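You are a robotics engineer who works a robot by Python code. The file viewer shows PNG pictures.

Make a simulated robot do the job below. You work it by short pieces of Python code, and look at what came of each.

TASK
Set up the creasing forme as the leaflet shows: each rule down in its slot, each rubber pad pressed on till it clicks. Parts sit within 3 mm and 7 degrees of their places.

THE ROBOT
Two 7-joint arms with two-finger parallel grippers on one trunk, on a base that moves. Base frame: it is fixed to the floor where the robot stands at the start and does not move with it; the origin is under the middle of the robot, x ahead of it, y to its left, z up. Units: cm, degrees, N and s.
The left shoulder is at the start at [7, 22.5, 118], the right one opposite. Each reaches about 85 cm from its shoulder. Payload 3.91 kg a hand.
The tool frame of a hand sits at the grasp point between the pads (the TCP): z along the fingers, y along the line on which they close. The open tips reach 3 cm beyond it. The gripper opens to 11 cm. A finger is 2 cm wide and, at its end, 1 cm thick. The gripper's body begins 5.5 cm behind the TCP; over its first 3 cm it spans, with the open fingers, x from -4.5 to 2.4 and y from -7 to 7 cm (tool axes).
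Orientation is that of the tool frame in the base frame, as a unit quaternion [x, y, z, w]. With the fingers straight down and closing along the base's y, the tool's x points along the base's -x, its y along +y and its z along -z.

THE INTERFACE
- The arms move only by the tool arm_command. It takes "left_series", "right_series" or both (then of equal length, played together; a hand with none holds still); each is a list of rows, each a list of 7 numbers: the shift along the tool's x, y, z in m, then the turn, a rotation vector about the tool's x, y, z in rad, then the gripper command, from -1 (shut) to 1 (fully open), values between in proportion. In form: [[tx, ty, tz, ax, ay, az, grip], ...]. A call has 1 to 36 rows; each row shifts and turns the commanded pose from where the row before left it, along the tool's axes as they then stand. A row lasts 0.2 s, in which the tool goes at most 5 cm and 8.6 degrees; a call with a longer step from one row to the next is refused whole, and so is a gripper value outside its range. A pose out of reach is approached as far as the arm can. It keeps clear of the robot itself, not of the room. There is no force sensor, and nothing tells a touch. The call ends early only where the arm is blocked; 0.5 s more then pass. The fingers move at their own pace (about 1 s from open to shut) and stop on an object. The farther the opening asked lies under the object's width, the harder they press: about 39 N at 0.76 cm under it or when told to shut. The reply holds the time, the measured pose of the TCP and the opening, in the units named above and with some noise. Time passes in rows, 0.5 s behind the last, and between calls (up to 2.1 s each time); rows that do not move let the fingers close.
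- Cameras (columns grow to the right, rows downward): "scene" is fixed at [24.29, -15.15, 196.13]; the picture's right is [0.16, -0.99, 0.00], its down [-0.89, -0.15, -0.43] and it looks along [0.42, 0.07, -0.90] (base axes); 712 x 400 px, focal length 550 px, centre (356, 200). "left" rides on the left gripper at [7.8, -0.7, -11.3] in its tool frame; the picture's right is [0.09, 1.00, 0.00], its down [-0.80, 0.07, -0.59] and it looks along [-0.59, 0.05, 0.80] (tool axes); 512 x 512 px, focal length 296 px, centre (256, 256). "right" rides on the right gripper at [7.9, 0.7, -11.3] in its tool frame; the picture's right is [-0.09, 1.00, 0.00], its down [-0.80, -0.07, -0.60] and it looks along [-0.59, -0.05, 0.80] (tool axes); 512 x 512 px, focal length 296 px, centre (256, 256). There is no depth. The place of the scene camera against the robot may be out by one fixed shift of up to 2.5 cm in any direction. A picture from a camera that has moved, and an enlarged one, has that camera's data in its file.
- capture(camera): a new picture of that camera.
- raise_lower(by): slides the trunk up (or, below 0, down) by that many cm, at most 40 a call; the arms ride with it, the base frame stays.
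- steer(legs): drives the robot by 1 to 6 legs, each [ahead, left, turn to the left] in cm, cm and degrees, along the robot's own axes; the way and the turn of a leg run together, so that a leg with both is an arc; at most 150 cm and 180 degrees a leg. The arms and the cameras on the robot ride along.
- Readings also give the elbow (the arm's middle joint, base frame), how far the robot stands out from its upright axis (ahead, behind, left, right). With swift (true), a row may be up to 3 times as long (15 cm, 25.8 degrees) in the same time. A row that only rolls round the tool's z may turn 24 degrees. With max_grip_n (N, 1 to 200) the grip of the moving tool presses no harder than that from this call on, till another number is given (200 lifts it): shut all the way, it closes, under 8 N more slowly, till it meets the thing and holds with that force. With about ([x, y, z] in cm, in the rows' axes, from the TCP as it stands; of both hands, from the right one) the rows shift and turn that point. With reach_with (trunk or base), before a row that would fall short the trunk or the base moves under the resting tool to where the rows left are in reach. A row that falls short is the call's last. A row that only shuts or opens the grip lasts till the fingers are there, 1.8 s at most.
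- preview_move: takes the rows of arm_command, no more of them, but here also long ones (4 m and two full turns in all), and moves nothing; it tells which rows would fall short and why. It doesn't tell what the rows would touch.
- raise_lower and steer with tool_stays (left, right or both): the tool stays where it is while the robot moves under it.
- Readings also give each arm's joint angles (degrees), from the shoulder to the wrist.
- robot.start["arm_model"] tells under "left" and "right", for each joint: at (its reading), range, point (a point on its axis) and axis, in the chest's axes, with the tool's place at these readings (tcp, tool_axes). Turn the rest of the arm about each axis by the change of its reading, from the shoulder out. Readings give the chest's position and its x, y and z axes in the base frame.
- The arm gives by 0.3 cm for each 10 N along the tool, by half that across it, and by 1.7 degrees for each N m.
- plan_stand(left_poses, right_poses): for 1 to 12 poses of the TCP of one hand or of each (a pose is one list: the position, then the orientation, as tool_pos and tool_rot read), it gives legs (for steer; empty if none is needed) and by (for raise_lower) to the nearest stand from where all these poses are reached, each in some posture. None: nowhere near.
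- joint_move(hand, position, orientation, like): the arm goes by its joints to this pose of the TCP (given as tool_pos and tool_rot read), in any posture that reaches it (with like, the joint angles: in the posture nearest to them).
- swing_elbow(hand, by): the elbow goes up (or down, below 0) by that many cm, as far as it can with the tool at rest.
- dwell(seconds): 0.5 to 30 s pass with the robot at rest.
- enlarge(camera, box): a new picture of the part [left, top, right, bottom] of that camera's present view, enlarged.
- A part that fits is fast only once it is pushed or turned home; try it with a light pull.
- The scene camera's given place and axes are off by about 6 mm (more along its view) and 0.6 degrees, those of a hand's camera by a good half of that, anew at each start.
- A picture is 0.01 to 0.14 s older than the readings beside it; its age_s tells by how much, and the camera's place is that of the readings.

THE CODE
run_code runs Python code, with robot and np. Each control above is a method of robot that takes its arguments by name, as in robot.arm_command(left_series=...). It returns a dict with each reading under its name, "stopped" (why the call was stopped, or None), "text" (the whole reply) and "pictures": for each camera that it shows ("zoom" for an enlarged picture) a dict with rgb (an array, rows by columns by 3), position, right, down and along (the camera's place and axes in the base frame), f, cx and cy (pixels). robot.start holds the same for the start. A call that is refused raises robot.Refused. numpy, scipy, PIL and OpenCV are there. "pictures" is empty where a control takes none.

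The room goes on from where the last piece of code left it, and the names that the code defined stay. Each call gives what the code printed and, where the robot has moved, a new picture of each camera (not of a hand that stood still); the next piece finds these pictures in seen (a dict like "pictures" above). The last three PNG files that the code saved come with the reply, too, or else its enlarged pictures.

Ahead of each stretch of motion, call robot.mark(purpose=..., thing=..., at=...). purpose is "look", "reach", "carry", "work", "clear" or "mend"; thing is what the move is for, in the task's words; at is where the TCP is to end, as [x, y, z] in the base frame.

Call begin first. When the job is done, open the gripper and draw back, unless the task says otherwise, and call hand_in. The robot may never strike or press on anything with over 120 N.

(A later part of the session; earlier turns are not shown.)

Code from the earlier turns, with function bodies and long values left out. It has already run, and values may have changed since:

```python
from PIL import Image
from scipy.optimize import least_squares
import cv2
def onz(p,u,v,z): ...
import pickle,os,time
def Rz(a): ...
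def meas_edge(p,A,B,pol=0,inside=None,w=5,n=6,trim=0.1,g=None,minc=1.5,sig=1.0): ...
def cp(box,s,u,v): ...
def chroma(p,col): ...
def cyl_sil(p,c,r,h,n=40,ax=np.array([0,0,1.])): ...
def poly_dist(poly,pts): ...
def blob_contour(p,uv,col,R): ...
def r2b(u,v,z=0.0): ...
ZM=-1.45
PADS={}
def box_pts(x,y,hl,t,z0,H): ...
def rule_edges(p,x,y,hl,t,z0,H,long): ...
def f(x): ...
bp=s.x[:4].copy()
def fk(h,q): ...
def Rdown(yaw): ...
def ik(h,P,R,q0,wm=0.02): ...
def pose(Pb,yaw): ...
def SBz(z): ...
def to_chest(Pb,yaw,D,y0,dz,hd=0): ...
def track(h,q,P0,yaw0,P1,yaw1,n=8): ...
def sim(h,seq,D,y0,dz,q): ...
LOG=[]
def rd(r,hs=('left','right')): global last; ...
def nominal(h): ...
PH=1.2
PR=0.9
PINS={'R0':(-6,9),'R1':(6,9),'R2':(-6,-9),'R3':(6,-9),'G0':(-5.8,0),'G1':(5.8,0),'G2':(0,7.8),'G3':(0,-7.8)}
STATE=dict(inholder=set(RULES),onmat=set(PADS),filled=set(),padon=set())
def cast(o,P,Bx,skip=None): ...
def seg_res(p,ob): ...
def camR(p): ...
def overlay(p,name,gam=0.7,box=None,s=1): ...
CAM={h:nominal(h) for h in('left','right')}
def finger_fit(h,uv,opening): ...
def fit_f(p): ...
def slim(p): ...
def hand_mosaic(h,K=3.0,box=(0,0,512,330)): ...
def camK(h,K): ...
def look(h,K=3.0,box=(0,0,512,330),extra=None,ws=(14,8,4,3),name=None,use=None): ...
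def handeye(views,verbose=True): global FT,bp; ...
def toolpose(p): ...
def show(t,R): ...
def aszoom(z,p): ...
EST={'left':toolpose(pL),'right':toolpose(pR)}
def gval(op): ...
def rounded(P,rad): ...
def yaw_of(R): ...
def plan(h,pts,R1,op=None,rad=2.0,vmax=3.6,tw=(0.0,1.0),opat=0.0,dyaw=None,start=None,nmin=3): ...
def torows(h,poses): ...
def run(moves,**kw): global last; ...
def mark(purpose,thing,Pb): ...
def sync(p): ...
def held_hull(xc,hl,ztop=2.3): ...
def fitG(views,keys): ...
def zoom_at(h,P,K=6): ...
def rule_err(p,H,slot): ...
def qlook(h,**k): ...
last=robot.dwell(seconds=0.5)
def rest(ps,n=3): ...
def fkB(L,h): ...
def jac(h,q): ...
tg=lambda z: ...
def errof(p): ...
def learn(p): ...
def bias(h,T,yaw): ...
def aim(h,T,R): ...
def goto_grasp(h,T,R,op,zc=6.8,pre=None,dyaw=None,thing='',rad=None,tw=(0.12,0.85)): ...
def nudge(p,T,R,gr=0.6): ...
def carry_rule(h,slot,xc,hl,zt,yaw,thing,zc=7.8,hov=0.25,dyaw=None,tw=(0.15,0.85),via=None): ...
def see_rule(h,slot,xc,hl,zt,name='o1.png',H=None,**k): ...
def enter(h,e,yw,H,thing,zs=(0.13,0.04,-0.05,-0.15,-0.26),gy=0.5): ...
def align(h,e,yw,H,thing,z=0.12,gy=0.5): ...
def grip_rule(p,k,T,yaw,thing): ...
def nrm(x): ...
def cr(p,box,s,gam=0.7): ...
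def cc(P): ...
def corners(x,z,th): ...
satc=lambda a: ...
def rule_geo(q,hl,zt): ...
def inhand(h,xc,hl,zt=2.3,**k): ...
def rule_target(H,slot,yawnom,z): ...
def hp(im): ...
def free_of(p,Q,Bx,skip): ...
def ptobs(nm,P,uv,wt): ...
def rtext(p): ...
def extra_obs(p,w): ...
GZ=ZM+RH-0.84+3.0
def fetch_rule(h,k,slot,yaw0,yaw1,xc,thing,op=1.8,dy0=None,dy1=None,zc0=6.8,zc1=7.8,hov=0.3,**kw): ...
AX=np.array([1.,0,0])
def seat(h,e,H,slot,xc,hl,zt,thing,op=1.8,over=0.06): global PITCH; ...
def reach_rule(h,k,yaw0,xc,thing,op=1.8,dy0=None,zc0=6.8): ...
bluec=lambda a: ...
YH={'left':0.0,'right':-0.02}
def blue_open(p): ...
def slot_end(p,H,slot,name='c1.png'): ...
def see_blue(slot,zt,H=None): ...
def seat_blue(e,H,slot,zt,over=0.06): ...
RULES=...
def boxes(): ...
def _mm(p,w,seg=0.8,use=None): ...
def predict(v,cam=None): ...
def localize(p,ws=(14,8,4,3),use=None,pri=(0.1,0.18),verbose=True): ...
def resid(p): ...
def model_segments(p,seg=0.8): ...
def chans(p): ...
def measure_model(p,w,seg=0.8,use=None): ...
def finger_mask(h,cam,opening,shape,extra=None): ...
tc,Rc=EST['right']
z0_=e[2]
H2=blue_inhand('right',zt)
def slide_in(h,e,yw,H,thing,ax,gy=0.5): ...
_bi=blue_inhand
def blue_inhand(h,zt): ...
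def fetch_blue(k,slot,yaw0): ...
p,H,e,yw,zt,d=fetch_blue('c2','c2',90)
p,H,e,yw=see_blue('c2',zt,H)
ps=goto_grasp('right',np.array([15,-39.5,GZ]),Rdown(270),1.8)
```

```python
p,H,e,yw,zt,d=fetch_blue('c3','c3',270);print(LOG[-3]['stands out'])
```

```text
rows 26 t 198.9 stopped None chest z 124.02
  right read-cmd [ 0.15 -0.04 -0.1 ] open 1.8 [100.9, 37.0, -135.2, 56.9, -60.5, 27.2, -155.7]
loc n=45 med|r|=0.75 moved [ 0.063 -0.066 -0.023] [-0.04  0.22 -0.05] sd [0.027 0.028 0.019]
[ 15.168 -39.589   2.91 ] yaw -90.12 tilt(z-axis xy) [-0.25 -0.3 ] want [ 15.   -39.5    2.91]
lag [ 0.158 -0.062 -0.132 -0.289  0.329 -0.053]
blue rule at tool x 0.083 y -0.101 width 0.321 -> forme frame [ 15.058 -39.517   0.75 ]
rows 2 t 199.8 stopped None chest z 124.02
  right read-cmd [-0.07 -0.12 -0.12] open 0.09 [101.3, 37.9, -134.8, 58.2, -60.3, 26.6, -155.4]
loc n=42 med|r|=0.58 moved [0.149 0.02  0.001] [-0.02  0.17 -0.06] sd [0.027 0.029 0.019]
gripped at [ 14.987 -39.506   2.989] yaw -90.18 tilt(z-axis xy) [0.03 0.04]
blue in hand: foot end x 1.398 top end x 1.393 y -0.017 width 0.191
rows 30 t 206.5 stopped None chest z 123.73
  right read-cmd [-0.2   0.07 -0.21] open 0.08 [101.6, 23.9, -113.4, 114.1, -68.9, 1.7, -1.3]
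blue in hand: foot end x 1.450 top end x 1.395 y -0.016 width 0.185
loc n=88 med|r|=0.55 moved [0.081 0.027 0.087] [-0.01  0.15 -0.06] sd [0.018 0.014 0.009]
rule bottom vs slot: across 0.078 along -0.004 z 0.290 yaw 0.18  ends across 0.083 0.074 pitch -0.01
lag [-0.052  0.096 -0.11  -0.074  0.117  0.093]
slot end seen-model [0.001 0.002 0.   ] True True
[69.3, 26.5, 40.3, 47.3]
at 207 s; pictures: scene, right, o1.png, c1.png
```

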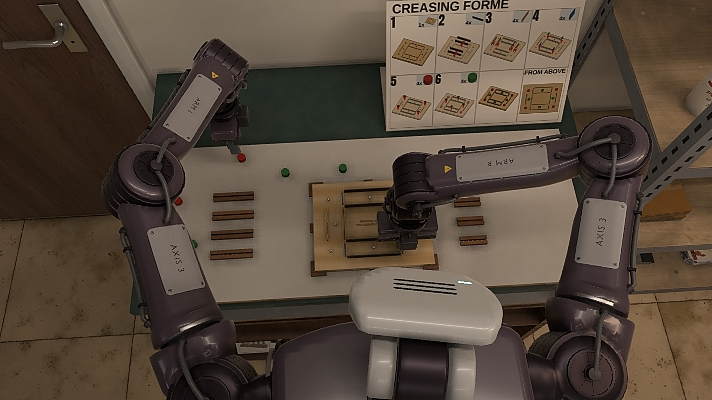

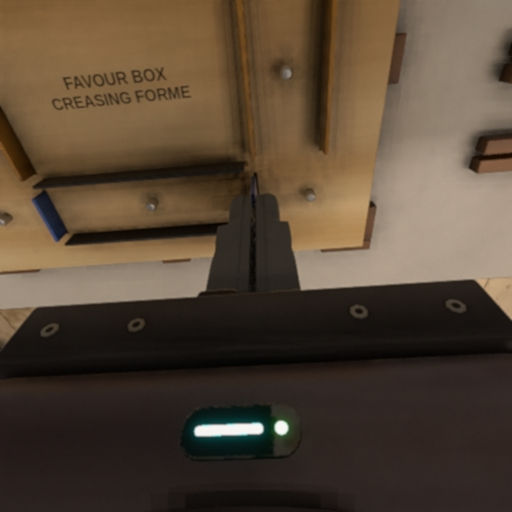

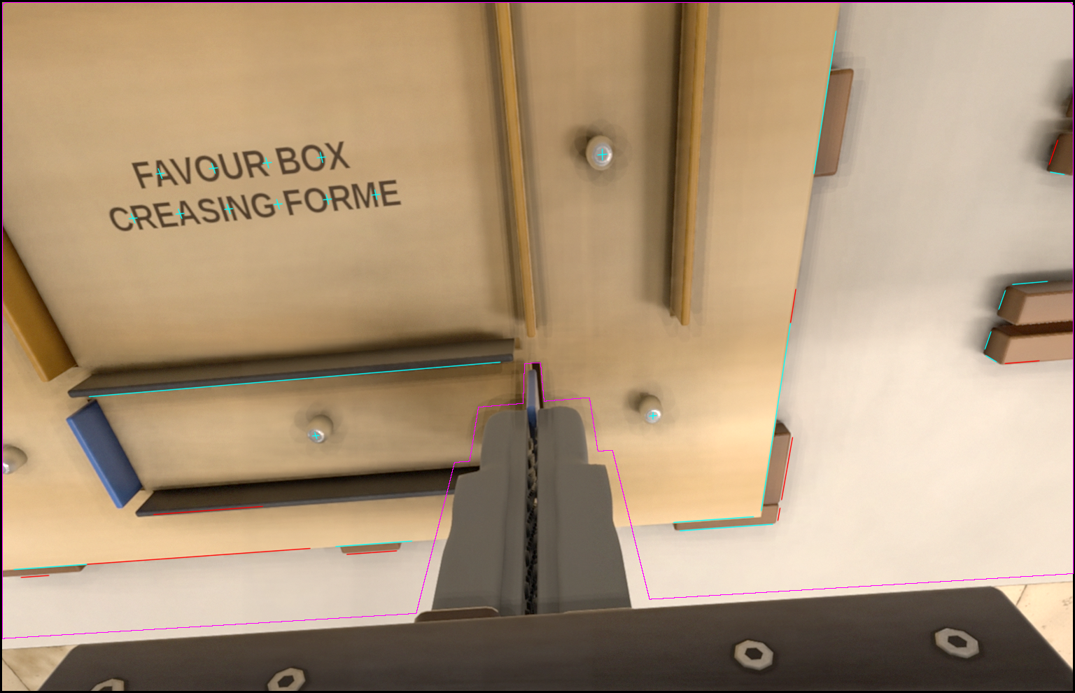

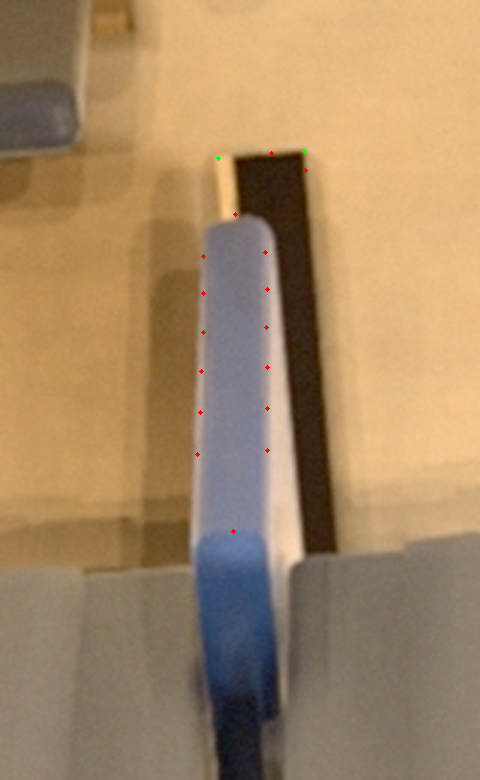

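```python
e=e-d
slide_in('right',e,yw,H,'blue rule',AX)
p,H,e,yw=see_blue('c3',zt,H);print(errof(p).round(3))
seat_blue(e,H,'c3',zt)
```

```text
rows 10 t 208.6 stopped None chest z 123.73
  right read-cmd [-0.03 -0.06 -0.19] open 0.08 [100.8, 23.9, -114.0, 113.6, -68.3, 1.0, -1.8]
loc n=83 med|r|=0.64 moved [0.076 0.133 0.066] [ 0.13  0.26 -0.02] sd [0.017 0.015 0.009]
rule bottom vs slot: across -0.030 along 0.039 z -0.363 yaw 0.21  ends across -0.025 -0.036 pitch -0.10
[-0.007  0.054 -0.204  0.05   0.206  0.123]
rows 4 t 209.6 stopped None chest z 123.73
  right read-cmd [ 0.02  0.01 -0.18] open 0.08 [99.9, 23.7, -114.6, 113.1, -67.7, 0.0, -2.2]
loc n=78 med|r|=0.58 moved [-0.029  0.01   0.061] [ 0.07  0.26 -0.02] sd [0.015 0.014 0.008]
rule bottom vs slot: across -0.029 along 0.030 z -1.163 yaw 0.19  ends across -0.025 -0.034 pitch -0.09
rows 1 t 210.5 stopped None chest z 123.73
  right read-cmd [ 0.01 -0.02 -0.23] open 1.77 [99.8, 23.7, -114.6, 113.0, -67.7, 0.0, -2.3]
at 211 s; pictures: scene, right, o1.png
```

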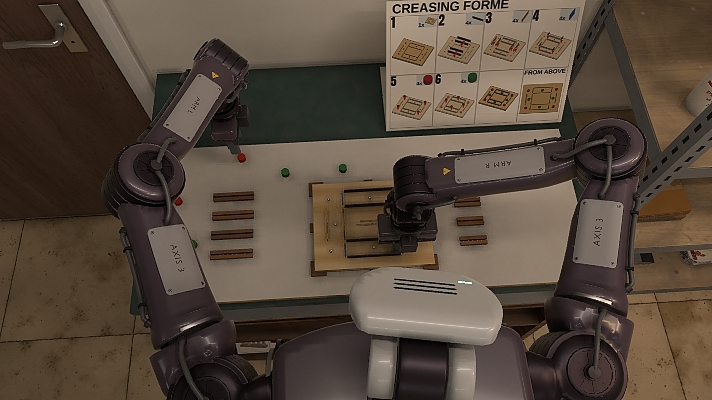

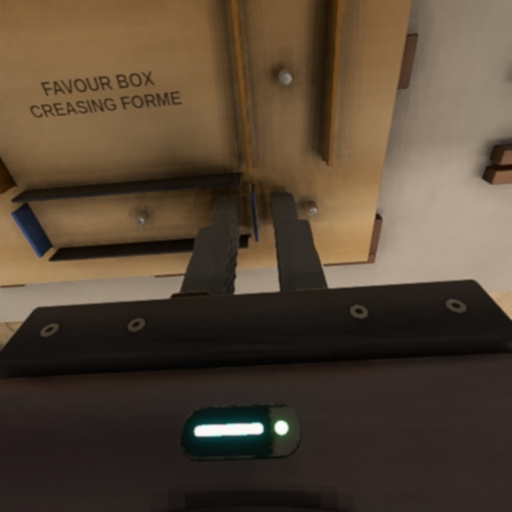

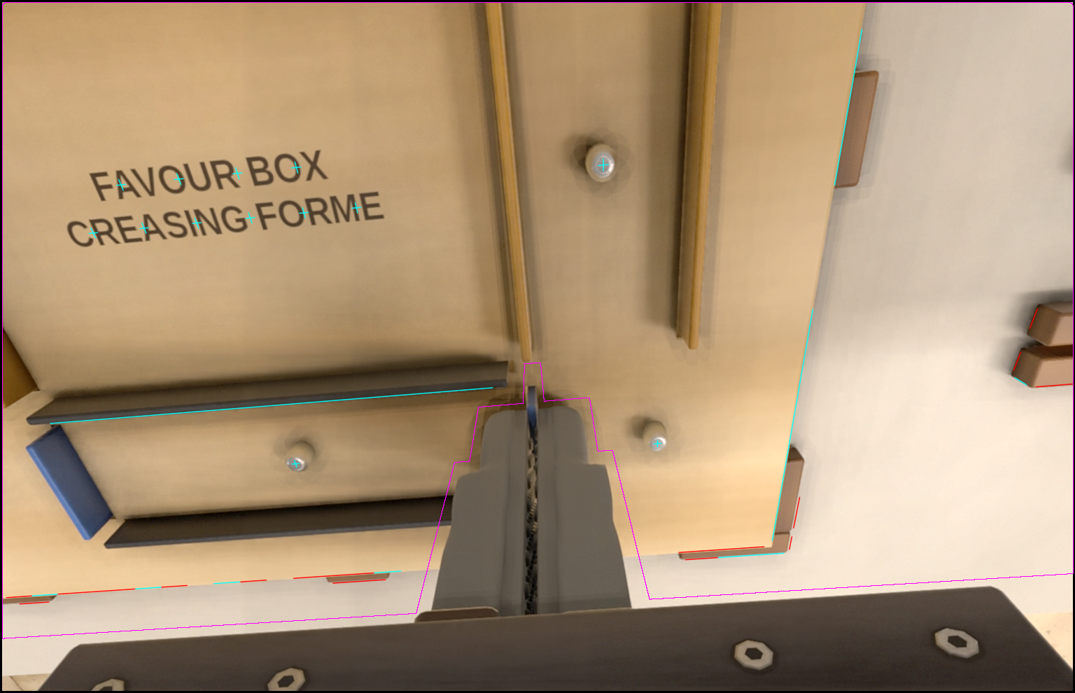

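```python
PZ=ZM+0.22+3.0
def pad_open(p,k,name='c1.png'):
    """the pad's centre seen between the open fingers, forme frame"""
    h=p['h'];t,R=toolpose(p);c=R.T@(np.r_[PADS[k],ZM+PH/2]-t);z=aszoom(zoom_at(h,c),p);a=z['rgb'].astype(np.float32)
    g=150*(a[...,1]+2)/(a[...,0]+4) if k[0]=='r' else 150*(a[...,0]+2)/(a[...,1]+4)
    z['mask']=cv2.erode(finger_mask(h,{**aszoom(z,CAM[h]),'f':z['f']},p['opening'],(512,512)).astype(np.uint8),np.ones((9,9),np.uint8))>0 if False else np.zeros((512,512),bool)
    c=PADS[k].copy();o=p['position']
    for w in(14,5):
        pts=[]
        for an in np.radians(np.arange(0,360,8)):
            n=np.array([np.cos(an),np.sin(an),0]);tt=np.array([-n[1],n[0],0]);m=np.r_[c,0]+n*PR;vis=(o-m)@n/np.linalg.norm(o-m)
            if abs(vis)<0.1: continue
            m[2]=ZM if vis>0 else ZM+PH
            q=meas_edge(z,m-tt*.05,m+tt*.05,-1,-n,w=w,n=1,trim=0,g=g,minc=2)
            if q: pts.append(q[0][0])
        pts=np.array(pts);s=least_squares(lambda x:poly_dist(cyl_sil(z,[x[0],x[1],ZM],x[2],PH),pts),np.r_[c,PR],loss='cauchy',f_scale=.7);c=s.x[:2]
    im=cr(z,(0,0,512,512),1.3)
    for uv in pts: cv2.circle(im,tuple((uv*1.3).astype(int)),1,(0,255,255),-1)
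    Image.fromarray(im).save(name)
    print('pad',k,'at',c.round(3),'r %.3f'%s.x[2],'model',PADS[k].round(3),'n',len(pts),'med %.2f'%np.median(np.abs(s.fun)),'tool frame',(R.T@(np.r_[c,ZM]-t)).round(3));return c
def reach_pad(h,k,yaw,thing,dyaw=None,also=None,direct=False):
    R=Rdown(yaw);T=np.r_[PADS[k],PZ]
    if direct:
        Ta,Ra=aim(h,T,R);ps=plan(h,[Ta],Ra,op=3.0,nmin=8,tw=(0,0.7))
    else: ps=goto_grasp(h,T,R,3.0,dyaw=dyaw)
    mv={h:rest(ps,1)};mv.update(also or {})
    pv=robot.preview_move(**{h+'_series':torows(h,ps)})['text'];assert 'every row' in pv,pv
    mark('reach',thing,T);r=run(mv);assert not r['stopped']
    p=look(h,name='o1.png');overlay(p,'o1.png',s=0.7);print(show(*toolpose(p)),'want',T);learn(p)
    return p,pad_open(p,k)
p,c=reach_pad('right','r3',180,'red pad')
```

```text
rows 16 t 214.0 stopped None chest z 124.04
  right read-cmd [-0.04 -0.03 -0.27] open 2.96 [100.4, 34.8, -126.1, 76.4, -62.1, 14.7, -47.0]
loc n=77 med|r|=0.44 moved [-0.019 -0.048  0.029] [0.07 0.1  0.02] sd [0.02  0.012 0.014]
[ 11.882 -25.899   1.726] yaw -179.78 tilt(z-axis xy) [ 0.06 -0.02] want [ 11.96674811 -25.77064472   1.77      ]
lag [-0.064 -0.085 -0.201 -0.089  0.117  0.221]
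pad r3 at [ 11.973 -25.77 ] r 0.895 model [ 11.967 -25.771] n 39 med 0.24 tool frame [ 0.088 -0.13   3.176]
at 214 s; pictures: scene, right, o1.png, c1.png
```

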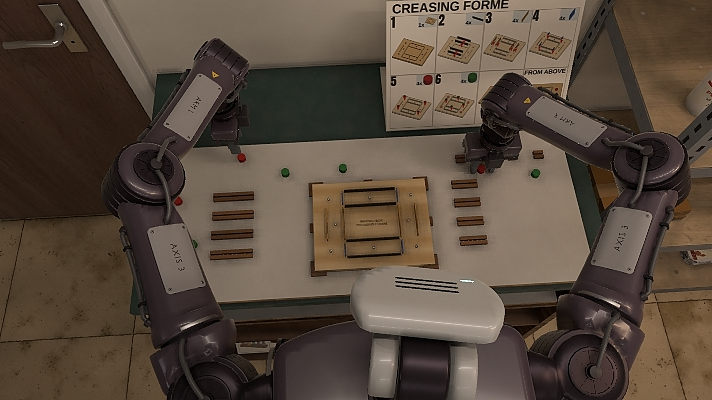

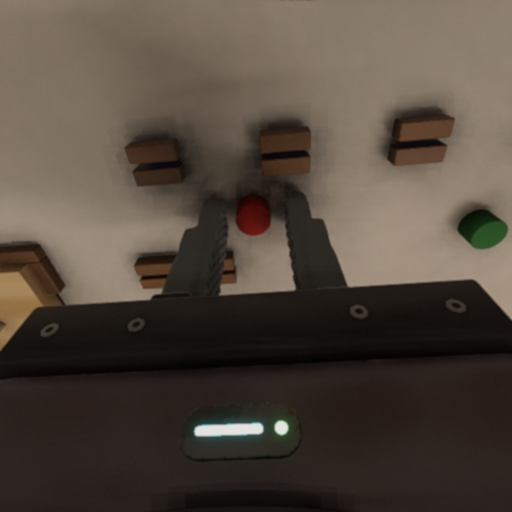

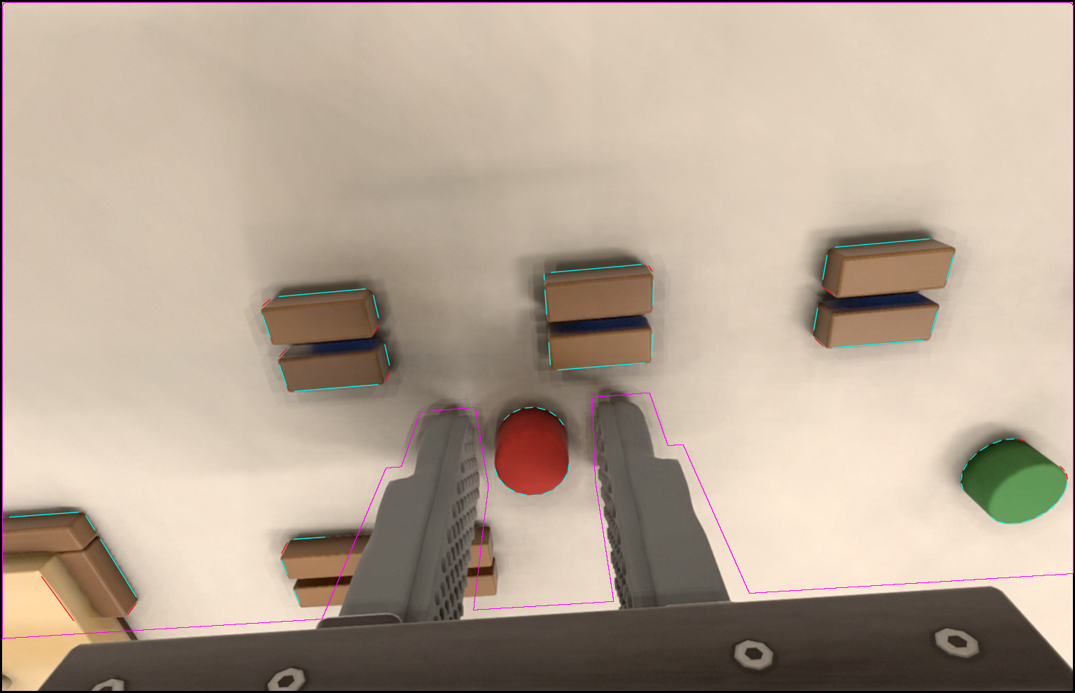

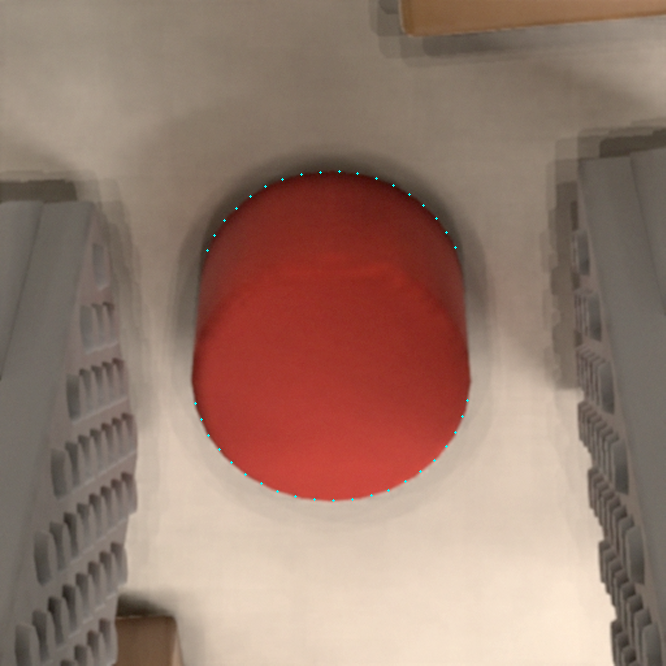

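```python
def pad_inhand(h,col,zb,name='c1.png',x0=0.0):
    z=zoom_at(h,[0,0,zb-0.6]);a=z['rgb'].astype(np.float32)
    g=150*(a[...,1]+2)/(a[...,0]+4) if col=='r' else 150*(a[...,0]+2)/(a[...,1]+4)
    res=[];allp=[]
    for sgn,zz in((1,zb),(-1,zb-PH)):
        c=np.array([x0,YH[h]])
        for w in(16,5):
            pts=[]
            for an in np.radians(np.arange(-48,49,6)):
                n=np.array([sgn*np.cos(an),np.sin(an),0]);tt=np.array([-n[1],n[0],0]);m=np.r_[c,zz]+n*PR
                q=meas_edge(z,m-tt*.04,m+tt*.04,-1,-n,w=w,n=1,trim=0,g=g,minc=2)
                if q: pts.append(q[0][0])
            Q=np.array([onz(z,*uv,zz)[:2] for uv in pts]);s=least_squares(lambda x:(np.linalg.norm(Q-x,axis=1)-0.895)*100,c,loss='cauchy',f_scale=.7);c=s.x
        res.append(c);allp+=pts
    im=cr(z,(76,76,436,436),1.5)
    for uv in allp: cv2.circle(im,tuple(((uv-76)*1.5).astype(int)),1,(0,255,255),-1)
    Image.fromarray(im).save(name)
    print('pad in hand: foot',res[0].round(3),'top',res[1].round(3),'lean %.1f'%np.degrees((res[1][0]-res[0][0])/PH))
    return np.r_[res[0],zb],res
def pad_hull(zb): return [np.array([[1.0*np.cos(a),1.0*np.sin(a),z] for a in np.linspace(0,6.28,16) for z in(zb+.05,zb-PH)])]
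def grip_pad(p,k,thing):
    h=p['h'];mark('reach',thing,toolpose(p)[0]);run({h:[EST[h]+(0.0,)]});assert 1.4<last[h+'_opening']<1.9
    STATE['onmat'].discard(k);q=look(h,extra=pad_hull(3.2));t,R=toolpose(q);zb=t[2]-ZM+(0.03 if h=='right' else 0);print('gripped at',show(t,R),'zb',round(zb,3))
    return pad_inhand(h,k[0],zb,'c0.png')[0]
def carry_pad(h,pin,c,yaw,thing,hov=1.0,zc=7.0,dyaw=None):
    R=Rdown(yaw);T=np.r_[PINS[pin],hov]-R@c;Ta,Ra=aim(h,T,R);t0=EST[h][0]
    ps=plan(h,[[t0[0],t0[1],zc],[Ta[0],Ta[1],zc],Ta],Ra,rad=[(zc-t0[2]-2.0,4),(4,zc-T[2]-0.9)],dyaw=dyaw,tw=(0.15,0.85))
    pv=robot.preview_move(**{h+'_series':torows(h,ps)})['text'];assert 'every row' in pv,pv
    mark('carry',thing,T);r=run({h:rest(ps,3)});assert not r['stopped']
def see_pad(h,pin,col,zb,c=None):
    if c is None: c=pad_inhand(h,col,zb)[0]
    p=look(h,extra=pad_hull(zb));t,R=toolpose(p);e=t+R@c-np.r_[PINS[pin],0];overlay(p,'o1.png',s=0.7)
    print('pad foot vs pin',e.round(3),'lag',errof(p).round(3));return p,c,e
c=grip_pad(p,'r3','red pad')
carry_pad('right','R3',c,180,'red pad')
p,c,e=see_pad('right','R3','r',c[2]);learn(p);resid(p)
```

```text
rows 1 t 215.0 stopped None chest z 124.04
  right read-cmd [-0.06 -0.03 -0.24] open 1.66 [100.5, 34.8, -126.1, 76.5, -62.1, 14.7, -47.0]
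loc n=66 med|r|=0.57 moved [-0.02  -0.046  0.031] [0.06 0.07 0.01] sd [0.02  0.012 0.014]
gripped at [ 11.856 -25.895   1.756] yaw -179.80 tilt(z-axis xy) [ 0.07 -0.02] zb 3.236
pad in hand: foot [ 0.09  -0.038] top [ 0.053 -0.027] lean -1.8
rows 13 t 217.6 stopped None chest z 123.92
  right read-cmd [-0.05  0.12 -0.19] open 1.66 [100.4, 21.8, -116.4, 89.4, -67.5, 9.4, -22.4]
pad in hand: foot [ 0.092 -0.033] top [ 0.054 -0.026] lean -1.9
loc n=77 med|r|=0.56 moved [-0.01   0.026 -0.013] [ 0.1  -0.07 -0.  ] sd [0.019 0.021 0.014]
pad foot vs pin [-0.009  0.109  0.97 ] lag [-0.067  0.131 -0.205 -0.013 -0.08   0.201]
lag [-0.067  0.131 -0.205 -0.013 -0.08   0.201]
{'B.2': [2.1, 2.3, 1.1, 0.9, 0.5, 0.8, 0.8], 'hC': [-2.4, -2.1, -2.5, -2.6, 1.3], 'hb1': [-0.3, 1.0, -0.3, 0.2, -0.0, -0.0, 0.0, -0.1, -0.1, 1.9], 'hb2': [-0.3, -0.6, -0.6, -0.7, -0.7, -0.7, -0.7, -1.6, -0.3, 0.7, 0.4, 0.9, 0.2, 0.2], 'hb3': [-0.6, 0.0, 0.0, 0.0, -0.0, -2.2, -0.3, -2.7], 'tk2': [-1.0, -1.0, -1.1, -1.0, -1.0, -1.1, -1.0, -1.1, -1.2, -1.1, -1.2, -1.2], 'tk3': [-0.0, -0.1, -0.4, -0.4, -0.4, -0.4, -0.5, -0.5, -0.5, -0.6, -0.6], 'text': [-0.3, 0.2, -0.2, 0.2, -0.1, 0.2, -0.1, 0.2], 'pinG1': [0.2, -0.1]}
at 218 s; pictures: scene, right, c0.png, c1.png, o1.png
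```

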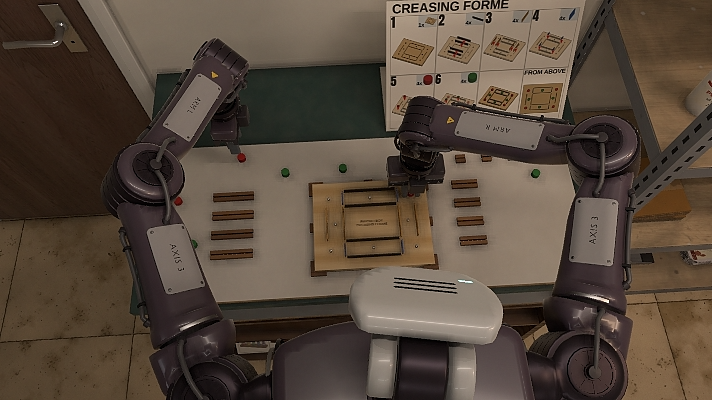

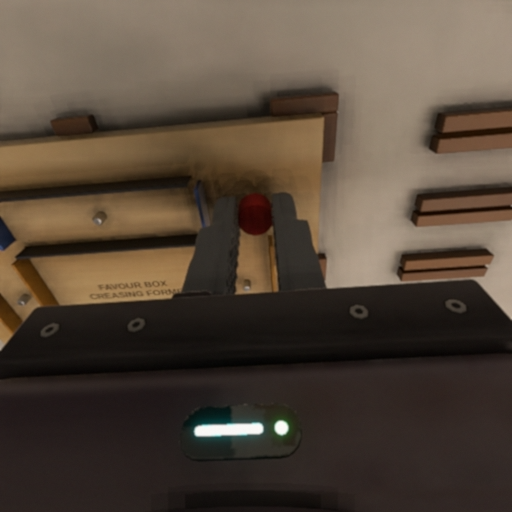

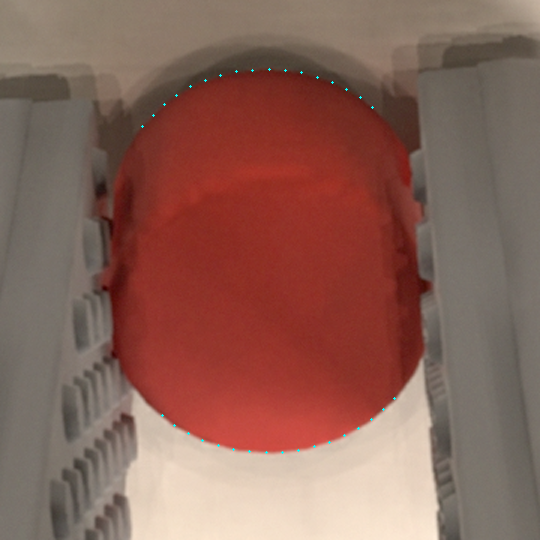

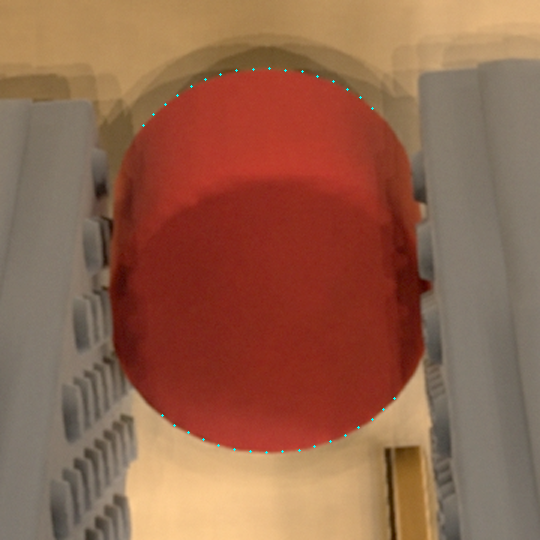

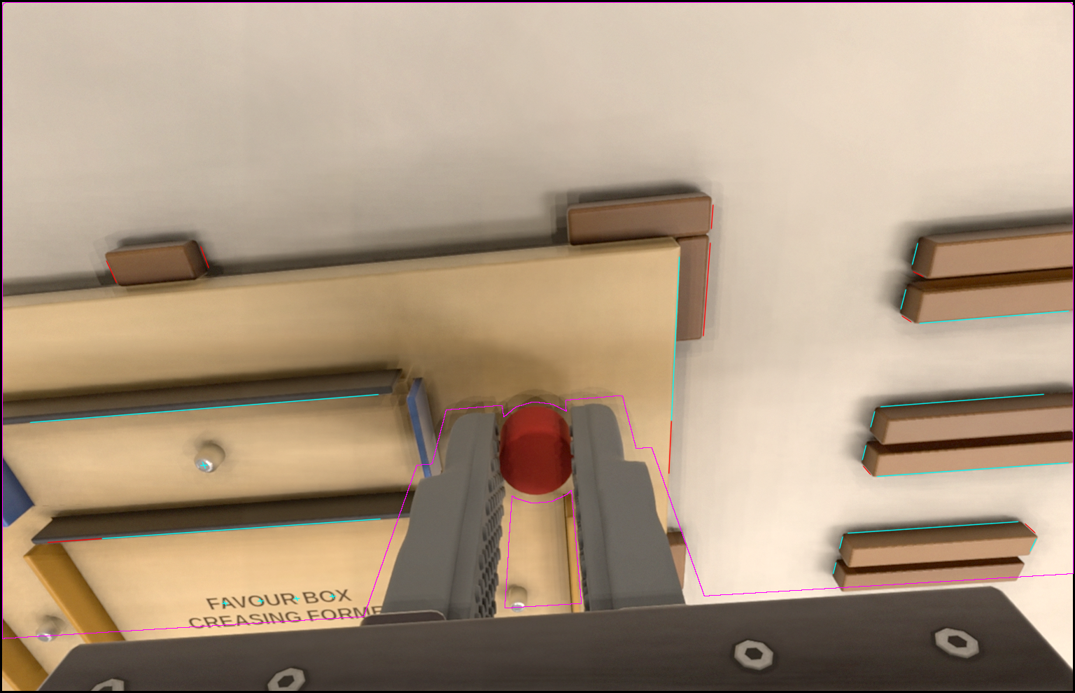

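```python
_pi=pad_inhand
def pad_inhand(h,col,zb,name='c1.png'):
    c,res=_pi(h,col,zb,name);return np.r_[np.mean(res,0),zb],res
c=np.array([0.073,-0.029,c[2]]);t,R=toolpose(p);e=t+R@c-np.r_[PINS['R3'],0];print(e)
def pad_down(h,e,zs,thing,n_rest=1):
    tc,Rc=EST[h];base=tc-e;ps=[(base+[0,0,z_],Rc,0.) for z_ in zs]
    mark('work',thing,ps[-1][0]);run({h:rest(ps,n_rest)});return base
base=pad_down('right',e,[0.85,0.72,0.6,0.45,0.3],'red pad')
p,c2,e=see_pad('right','R3','r',c[2])
```

```text
[-0.02862042  0.10441571  0.97011644]
rows 6 t 218.9 stopped None chest z 123.92
  right read-cmd [-0.15  0.18 -0.09] open 1.66 [99.8, 21.8, -116.7, 89.0, -67.0, 9.0, -22.8]
pad in hand: foot [ 0.096 -0.034] top [ 0.054 -0.027] lean -2.0
loc n=64 med|r|=0.57 moved [ 0.087 -0.089  0.066] [ 0.01 -0.11 -0.01] sd [0.023 0.025 0.015]
pad foot vs pin [ 0.046 -0.055  0.465] lag [-0.027  0.076 -0.04  -0.037 -0.151  0.175]
at 219 s; pictures: scene, right, c1.png, o1.png
```

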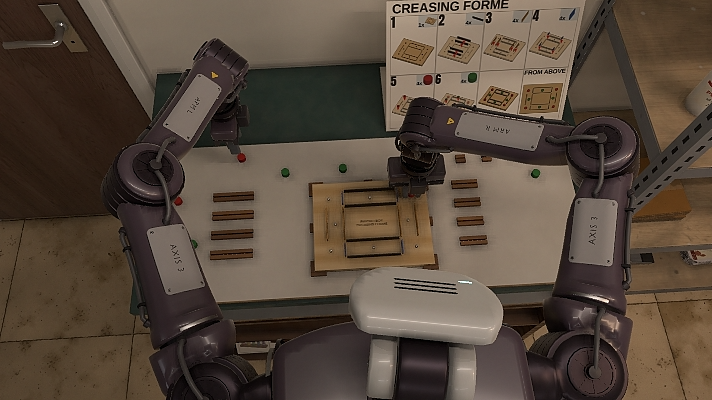

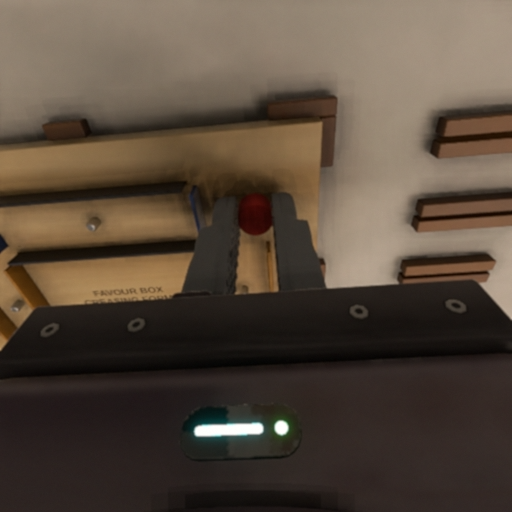

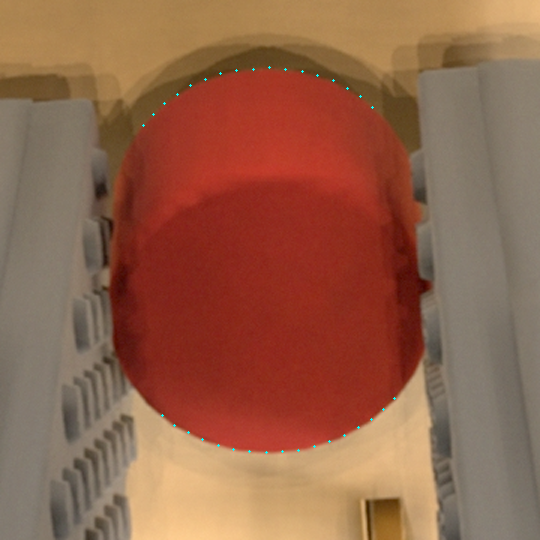

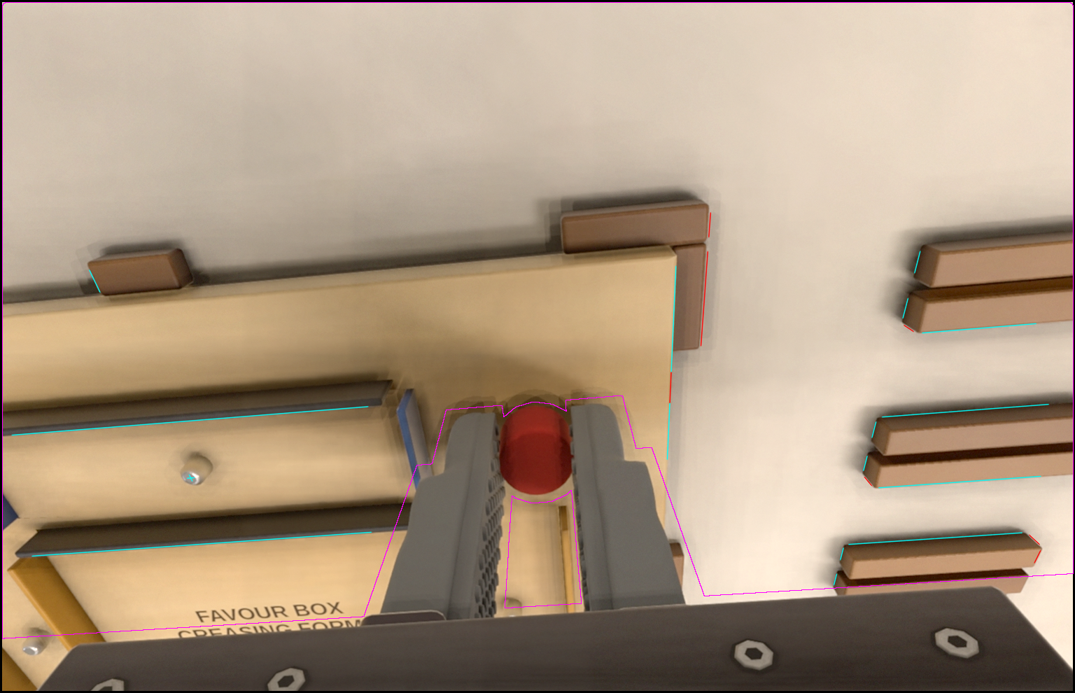

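```python
base=base-np.r_[e[:2]*0.6,0];Rc=EST['right'][1]
ps=[(base+[0,0,z_],Rc,0.) for z_ in(0.25,0.1,-0.05,-0.2)]
mark('work','red pad',ps[-1][0]);run({'right':rest(ps,1)})
p,c2,e=see_pad('right','R3','r',c[2])
```

```text
rows 5 t 220.1 stopped None chest z 123.87
  right read-cmd [-0.    0.05 -0.11] open 1.66 [99.2, 21.5, -117.0, 88.6, -66.7, 8.6, -22.8]
pad in hand: foot [ 0.091 -0.034] top [ 0.051 -0.03 ] lean -1.9
loc n=59 med|r|=0.55 moved [-0.06  -0.005  0.038] [ 0.   -0.09  0.08] sd [0.023 0.025 0.015]
pad foot vs pin [-0.023  0.003 -0.065] lag [-0.061  0.116 -0.07  -0.315 -0.09   0.284]
at 220 s; pictures: scene, right, c1.png, o1.png
```

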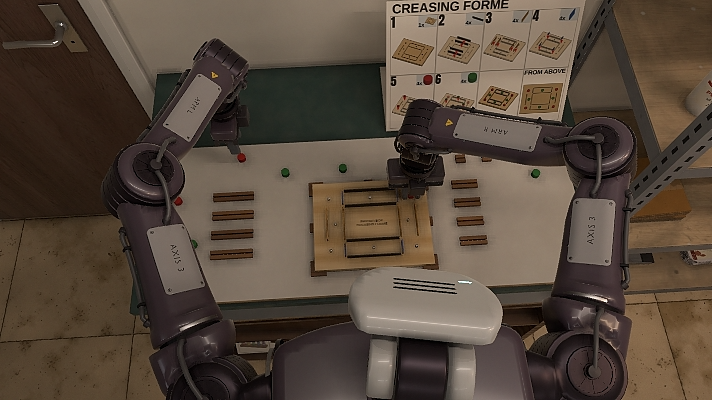

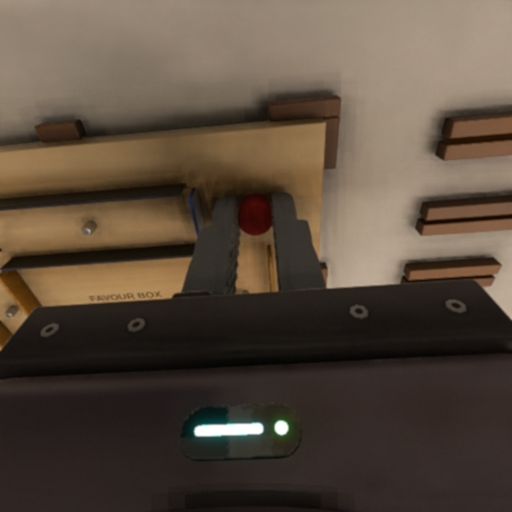

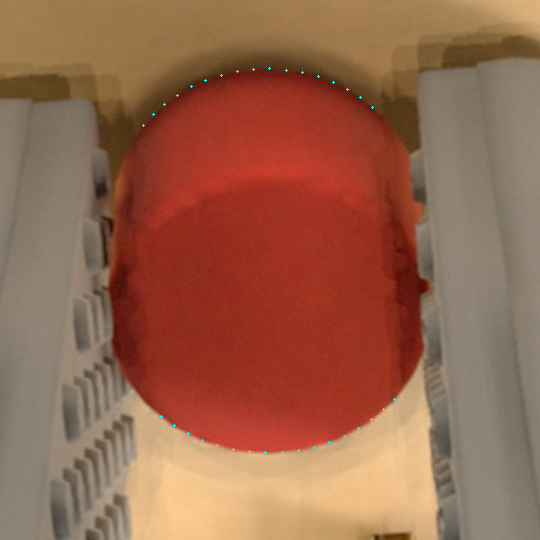

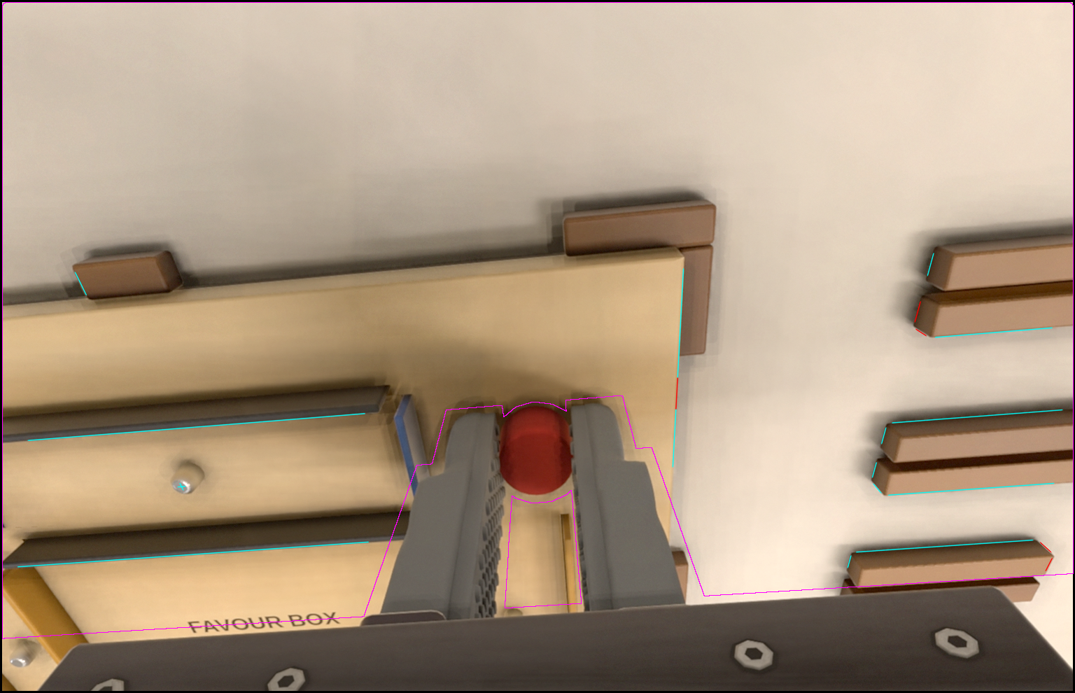

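```python
ps=[(base+[0,0,z_],Rc,0.) for z_ in(-0.4,-0.62,-0.8)]
mark('work','red pad',ps[-1][0]);run({'right':rest(ps,1)})
p,c2,e=see_pad('right','R3','r',c[2])
ps=[(base+[0,0,z_],Rc,0.) for z_ in(-0.45,-0.1,0.15)]
mark('work','red pad',ps[-1][0]);run({'right':rest(ps,1)})
p,c2,e=see_pad('right','R3','r',c[2])
```

```text
rows 4 t 221.0 stopped None chest z 123.92
  right read-cmd [-0.01  0.05  0.48] open 1.66 [99.0, 21.4, -117.0, 88.3, -66.5, 8.5, -23.0]
pad in hand: foot [ 0.09 -0.03] top [ 0.052 -0.031] lean -1.8
loc n=59 med|r|=0.59 moved [0.021 0.002 0.007] [ 0.02 -0.12  0.05] sd [0.023 0.025 0.015]
pad foot vs pin [-0.025  0.009 -0.074] lag [-0.076  0.116  0.521 -0.196 -0.34   0.24 ]
rows 4 t 222.1 stopped None chest z 123.92
  right read-cmd [-0.04  0.03 -0.08] open 1.66 [99.5, 21.9, -116.6, 89.0, -67.0, 8.7, -22.8]
pad in hand: foot [ 0.093 -0.028] top [ 0.048 -0.031] lean -2.2
loc n=60 med|r|=0.60 moved [ 0.042 -0.057 -0.015] [ 0.09 -0.09  0.13] sd [0.024 0.03  0.015]
pad foot vs pin [-0.028 -0.061  0.305] lag [-0.069  0.033 -0.05   0.051 -0.162  0.223]
at 222 s; pictures: scene, right, c1.png, o1.png
```

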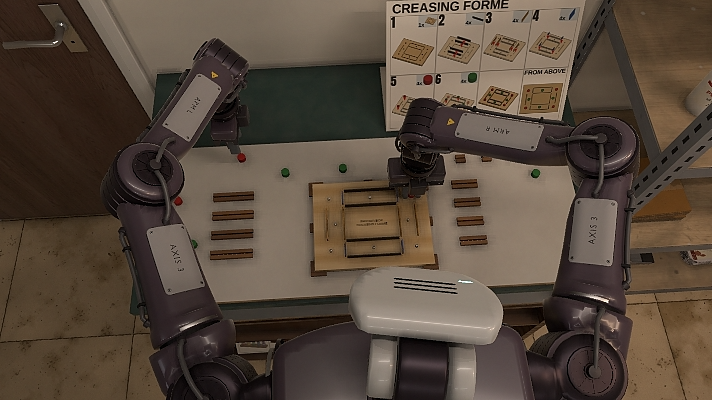

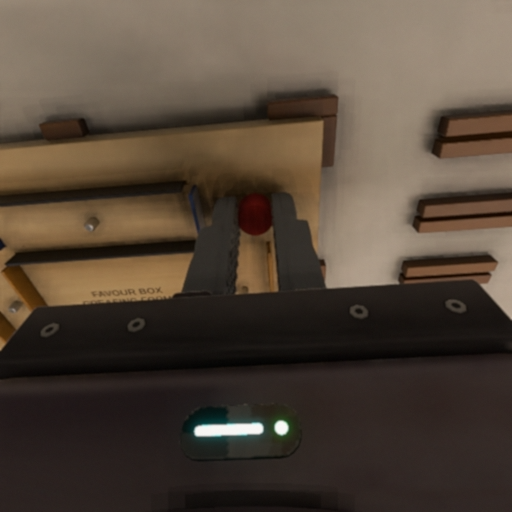

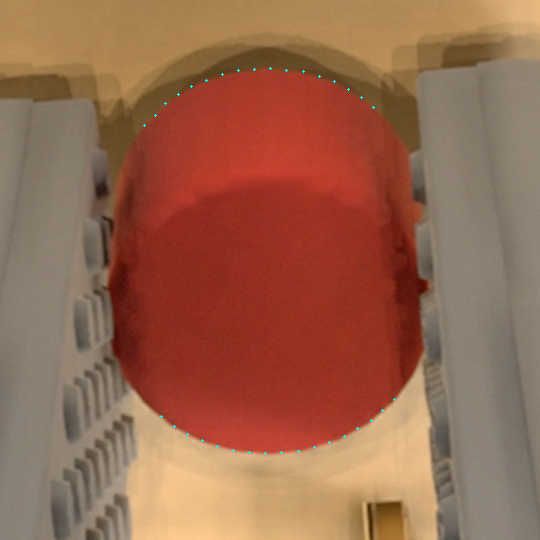

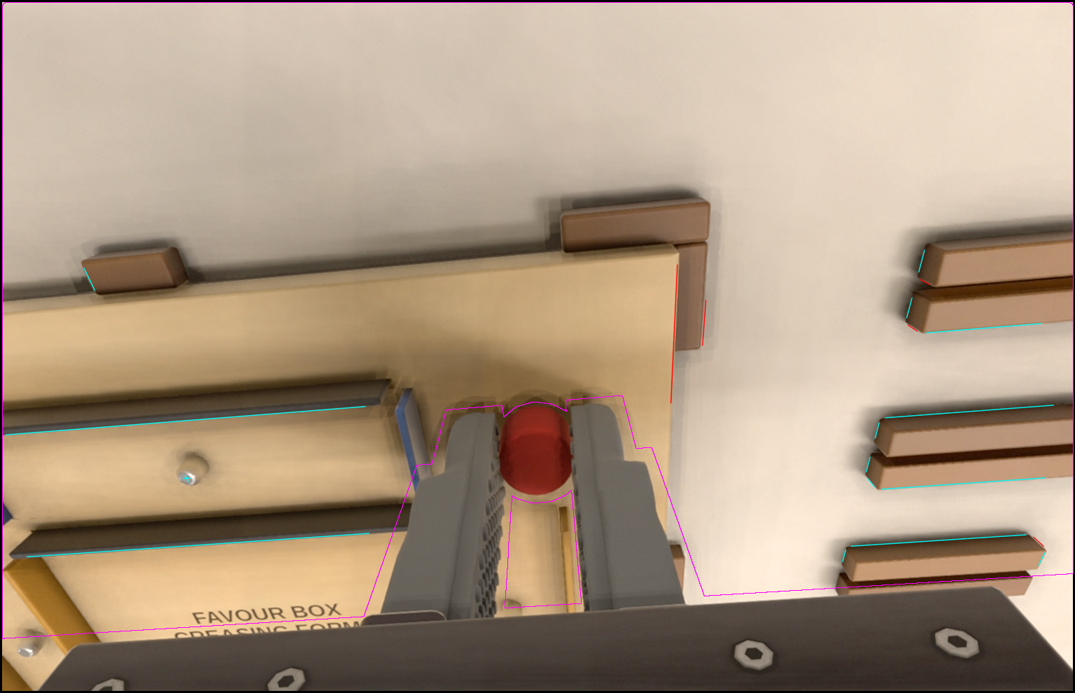

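```python
ps=[(base+[0,0,z_],Rc,0.) for z_ in(0.45,0.75,0.85)]
mark('mend','red pad',ps[-1][0]);run({'right':rest(ps,1)})
p,c2,e=see_pad('right','R3','r',c[2])
ps=[(base+[0,0,z_],Rc,0.) for z_ in(0.7,0.5,0.3,0.1,-0.05)]
mark('work','red pad',ps[-1][0]);run({'right':rest(ps,1)})
p,c2,e=see_pad('right','R3','r',c[2])
ps=[(base+[0,0,z_],Rc,0.) for z_ in(-0.35,-0.7,-1.05,-1.3,-1.4)]
mark('work','red pad',ps[-1][0]);run({'right':rest(ps,1)})
p,c2,e=see_pad('right','R3','r',c[2])
```

```text
rows 4 t 223.0 stopped None chest z 123.92
  right read-cmd [-0.03 -0.11 -0.25] open 1.66 [100.2, 22.3, -116.3, 89.6, -67.6, 9.1, -22.7]
pad in hand: foot [ 0.09  -0.029] top [ 0.047 -0.03 ] lean -2.1
loc n=74 med|r|=0.53 moved [-0.029  0.079  0.097] [0.08 0.01 0.14] sd [0.019 0.021 0.015]
pad foot vs pin [-0.066 -0.129  0.894] lag [-0.099 -0.031 -0.161 -0.025 -0.045  0.283]
rows 6 t 224.3 stopped None chest z 123.91
  right read-cmd [ 0.02  0.01 -0.11] open 1.66 [99.2, 21.8, -116.6, 88.7, -66.9, 8.7, -23.0]
pad in hand: foot [ 0.089 -0.03 ] top [ 0.047 -0.032] lean -2.0
loc n=60 med|r|=0.65 moved [0.044 0.023 0.063] [ 0.08 -0.06  0.19] sd [0.024 0.024 0.017]
pad foot vs pin [ 0.007 -0.018  0.062] lag [-0.023  0.08  -0.093 -0.03  -0.009  0.281]
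rows 6 t 225.6 stopped None chest z 124.01
  right read-cmd [0.01 0.05 1.06] open 1.64 [98.6, 21.4, -116.6, 87.7, -66.7, 8.4, -23.4]
pad in hand: foot [ 0.085 -0.029] top [ 0.045 -0.031] lean -1.9
loc n=59 med|r|=0.69 moved [-0.009  0.037  0.079] [-0.06 -0.08  0.16] sd [0.023 0.025 0.016]
pad foot vs pin [-0.025  0.007 -0.084] lag [-0.075  0.11   1.11  -0.114 -0.408  0.228]
at 226 s; pictures: scene, right, c1.png, o1.png
```

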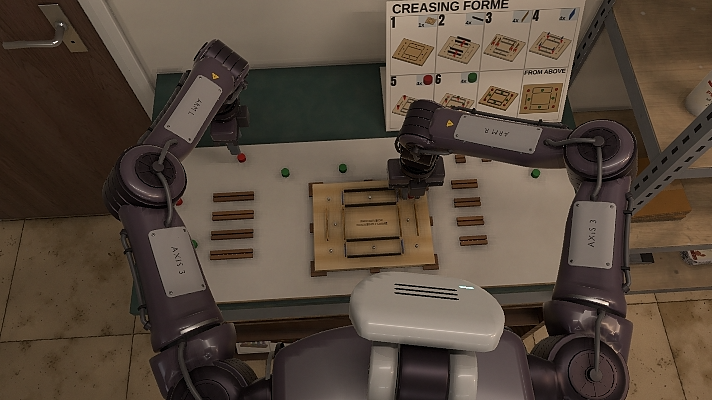

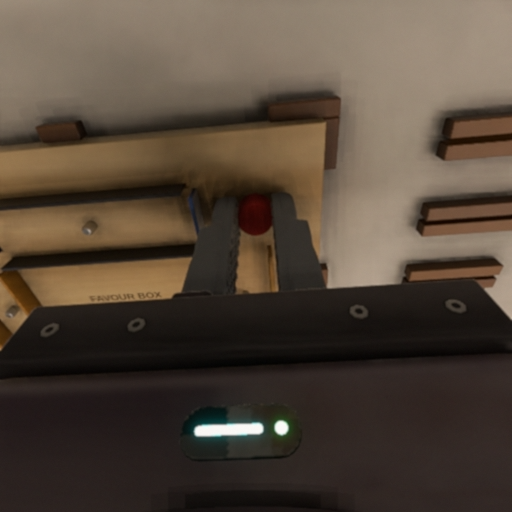

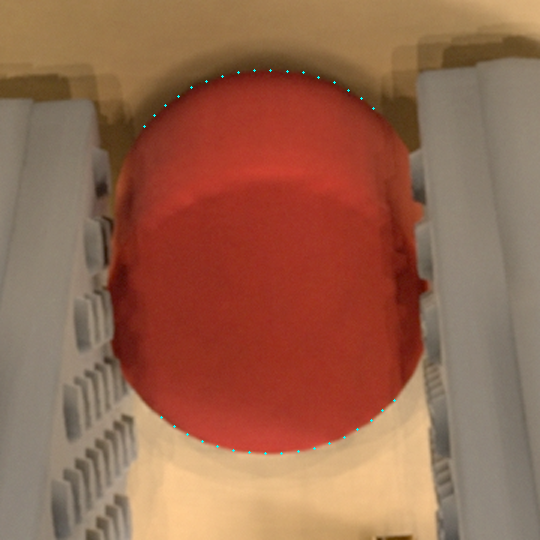

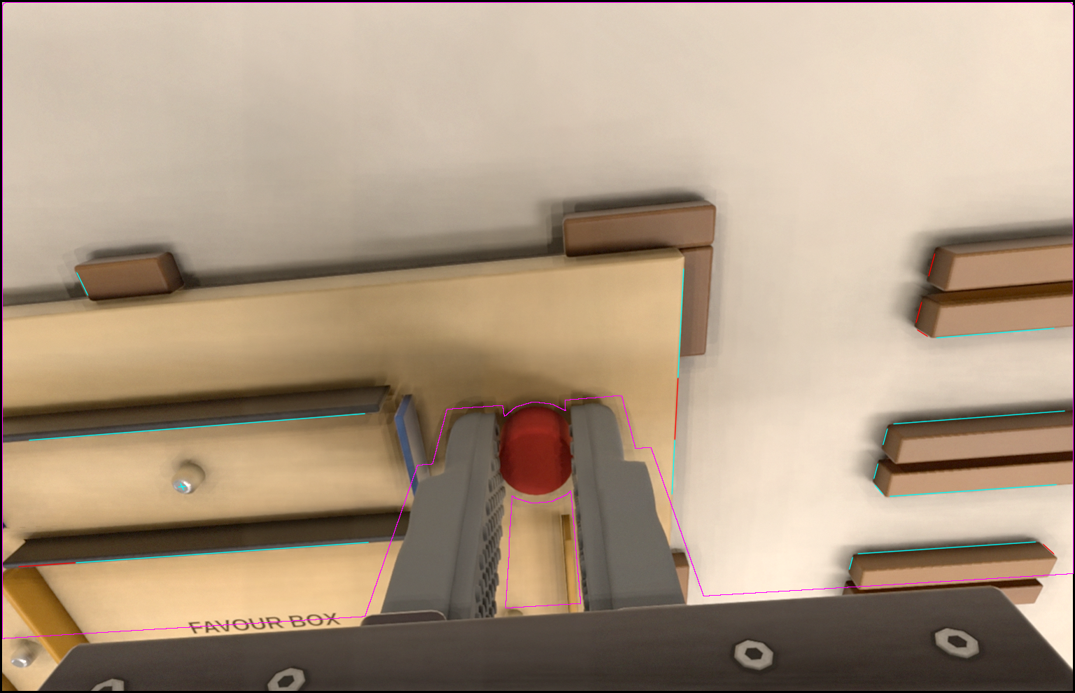

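```python
ps=[(base+[0,0,z_],Rc,0.) for z_ in(-1.0,-0.55,-0.25,-0.13,-0.08)]
mark('work','red pad',ps[-1][0]);run({'right':rest(ps,1)})
p,c2,e=see_pad('right','R3','r',c[2]);os.remove('o1.png')
```

```text
rows 6 t 226.9 stopped None chest z 123.9
  right read-cmd [ 0.03  0.05 -0.26] open 1.67 [98.9, 21.8, -116.4, 88.7, -67.0, 8.3, -23.0]
pad in hand: foot [ 0.079 -0.029] top [ 0.037 -0.032] lean -2.0
loc n=57 med|r|=0.71 moved [-0.01   0.031  0.03 ] [ 0.07 -0.11  0.2 ] sd [0.023 0.029 0.015]
pad foot vs pin [-0.022  0.    -0.067] lag [-0.046  0.102 -0.192 -0.104 -0.073  0.337]
at 227 s; pictures: scene, c1.png
```

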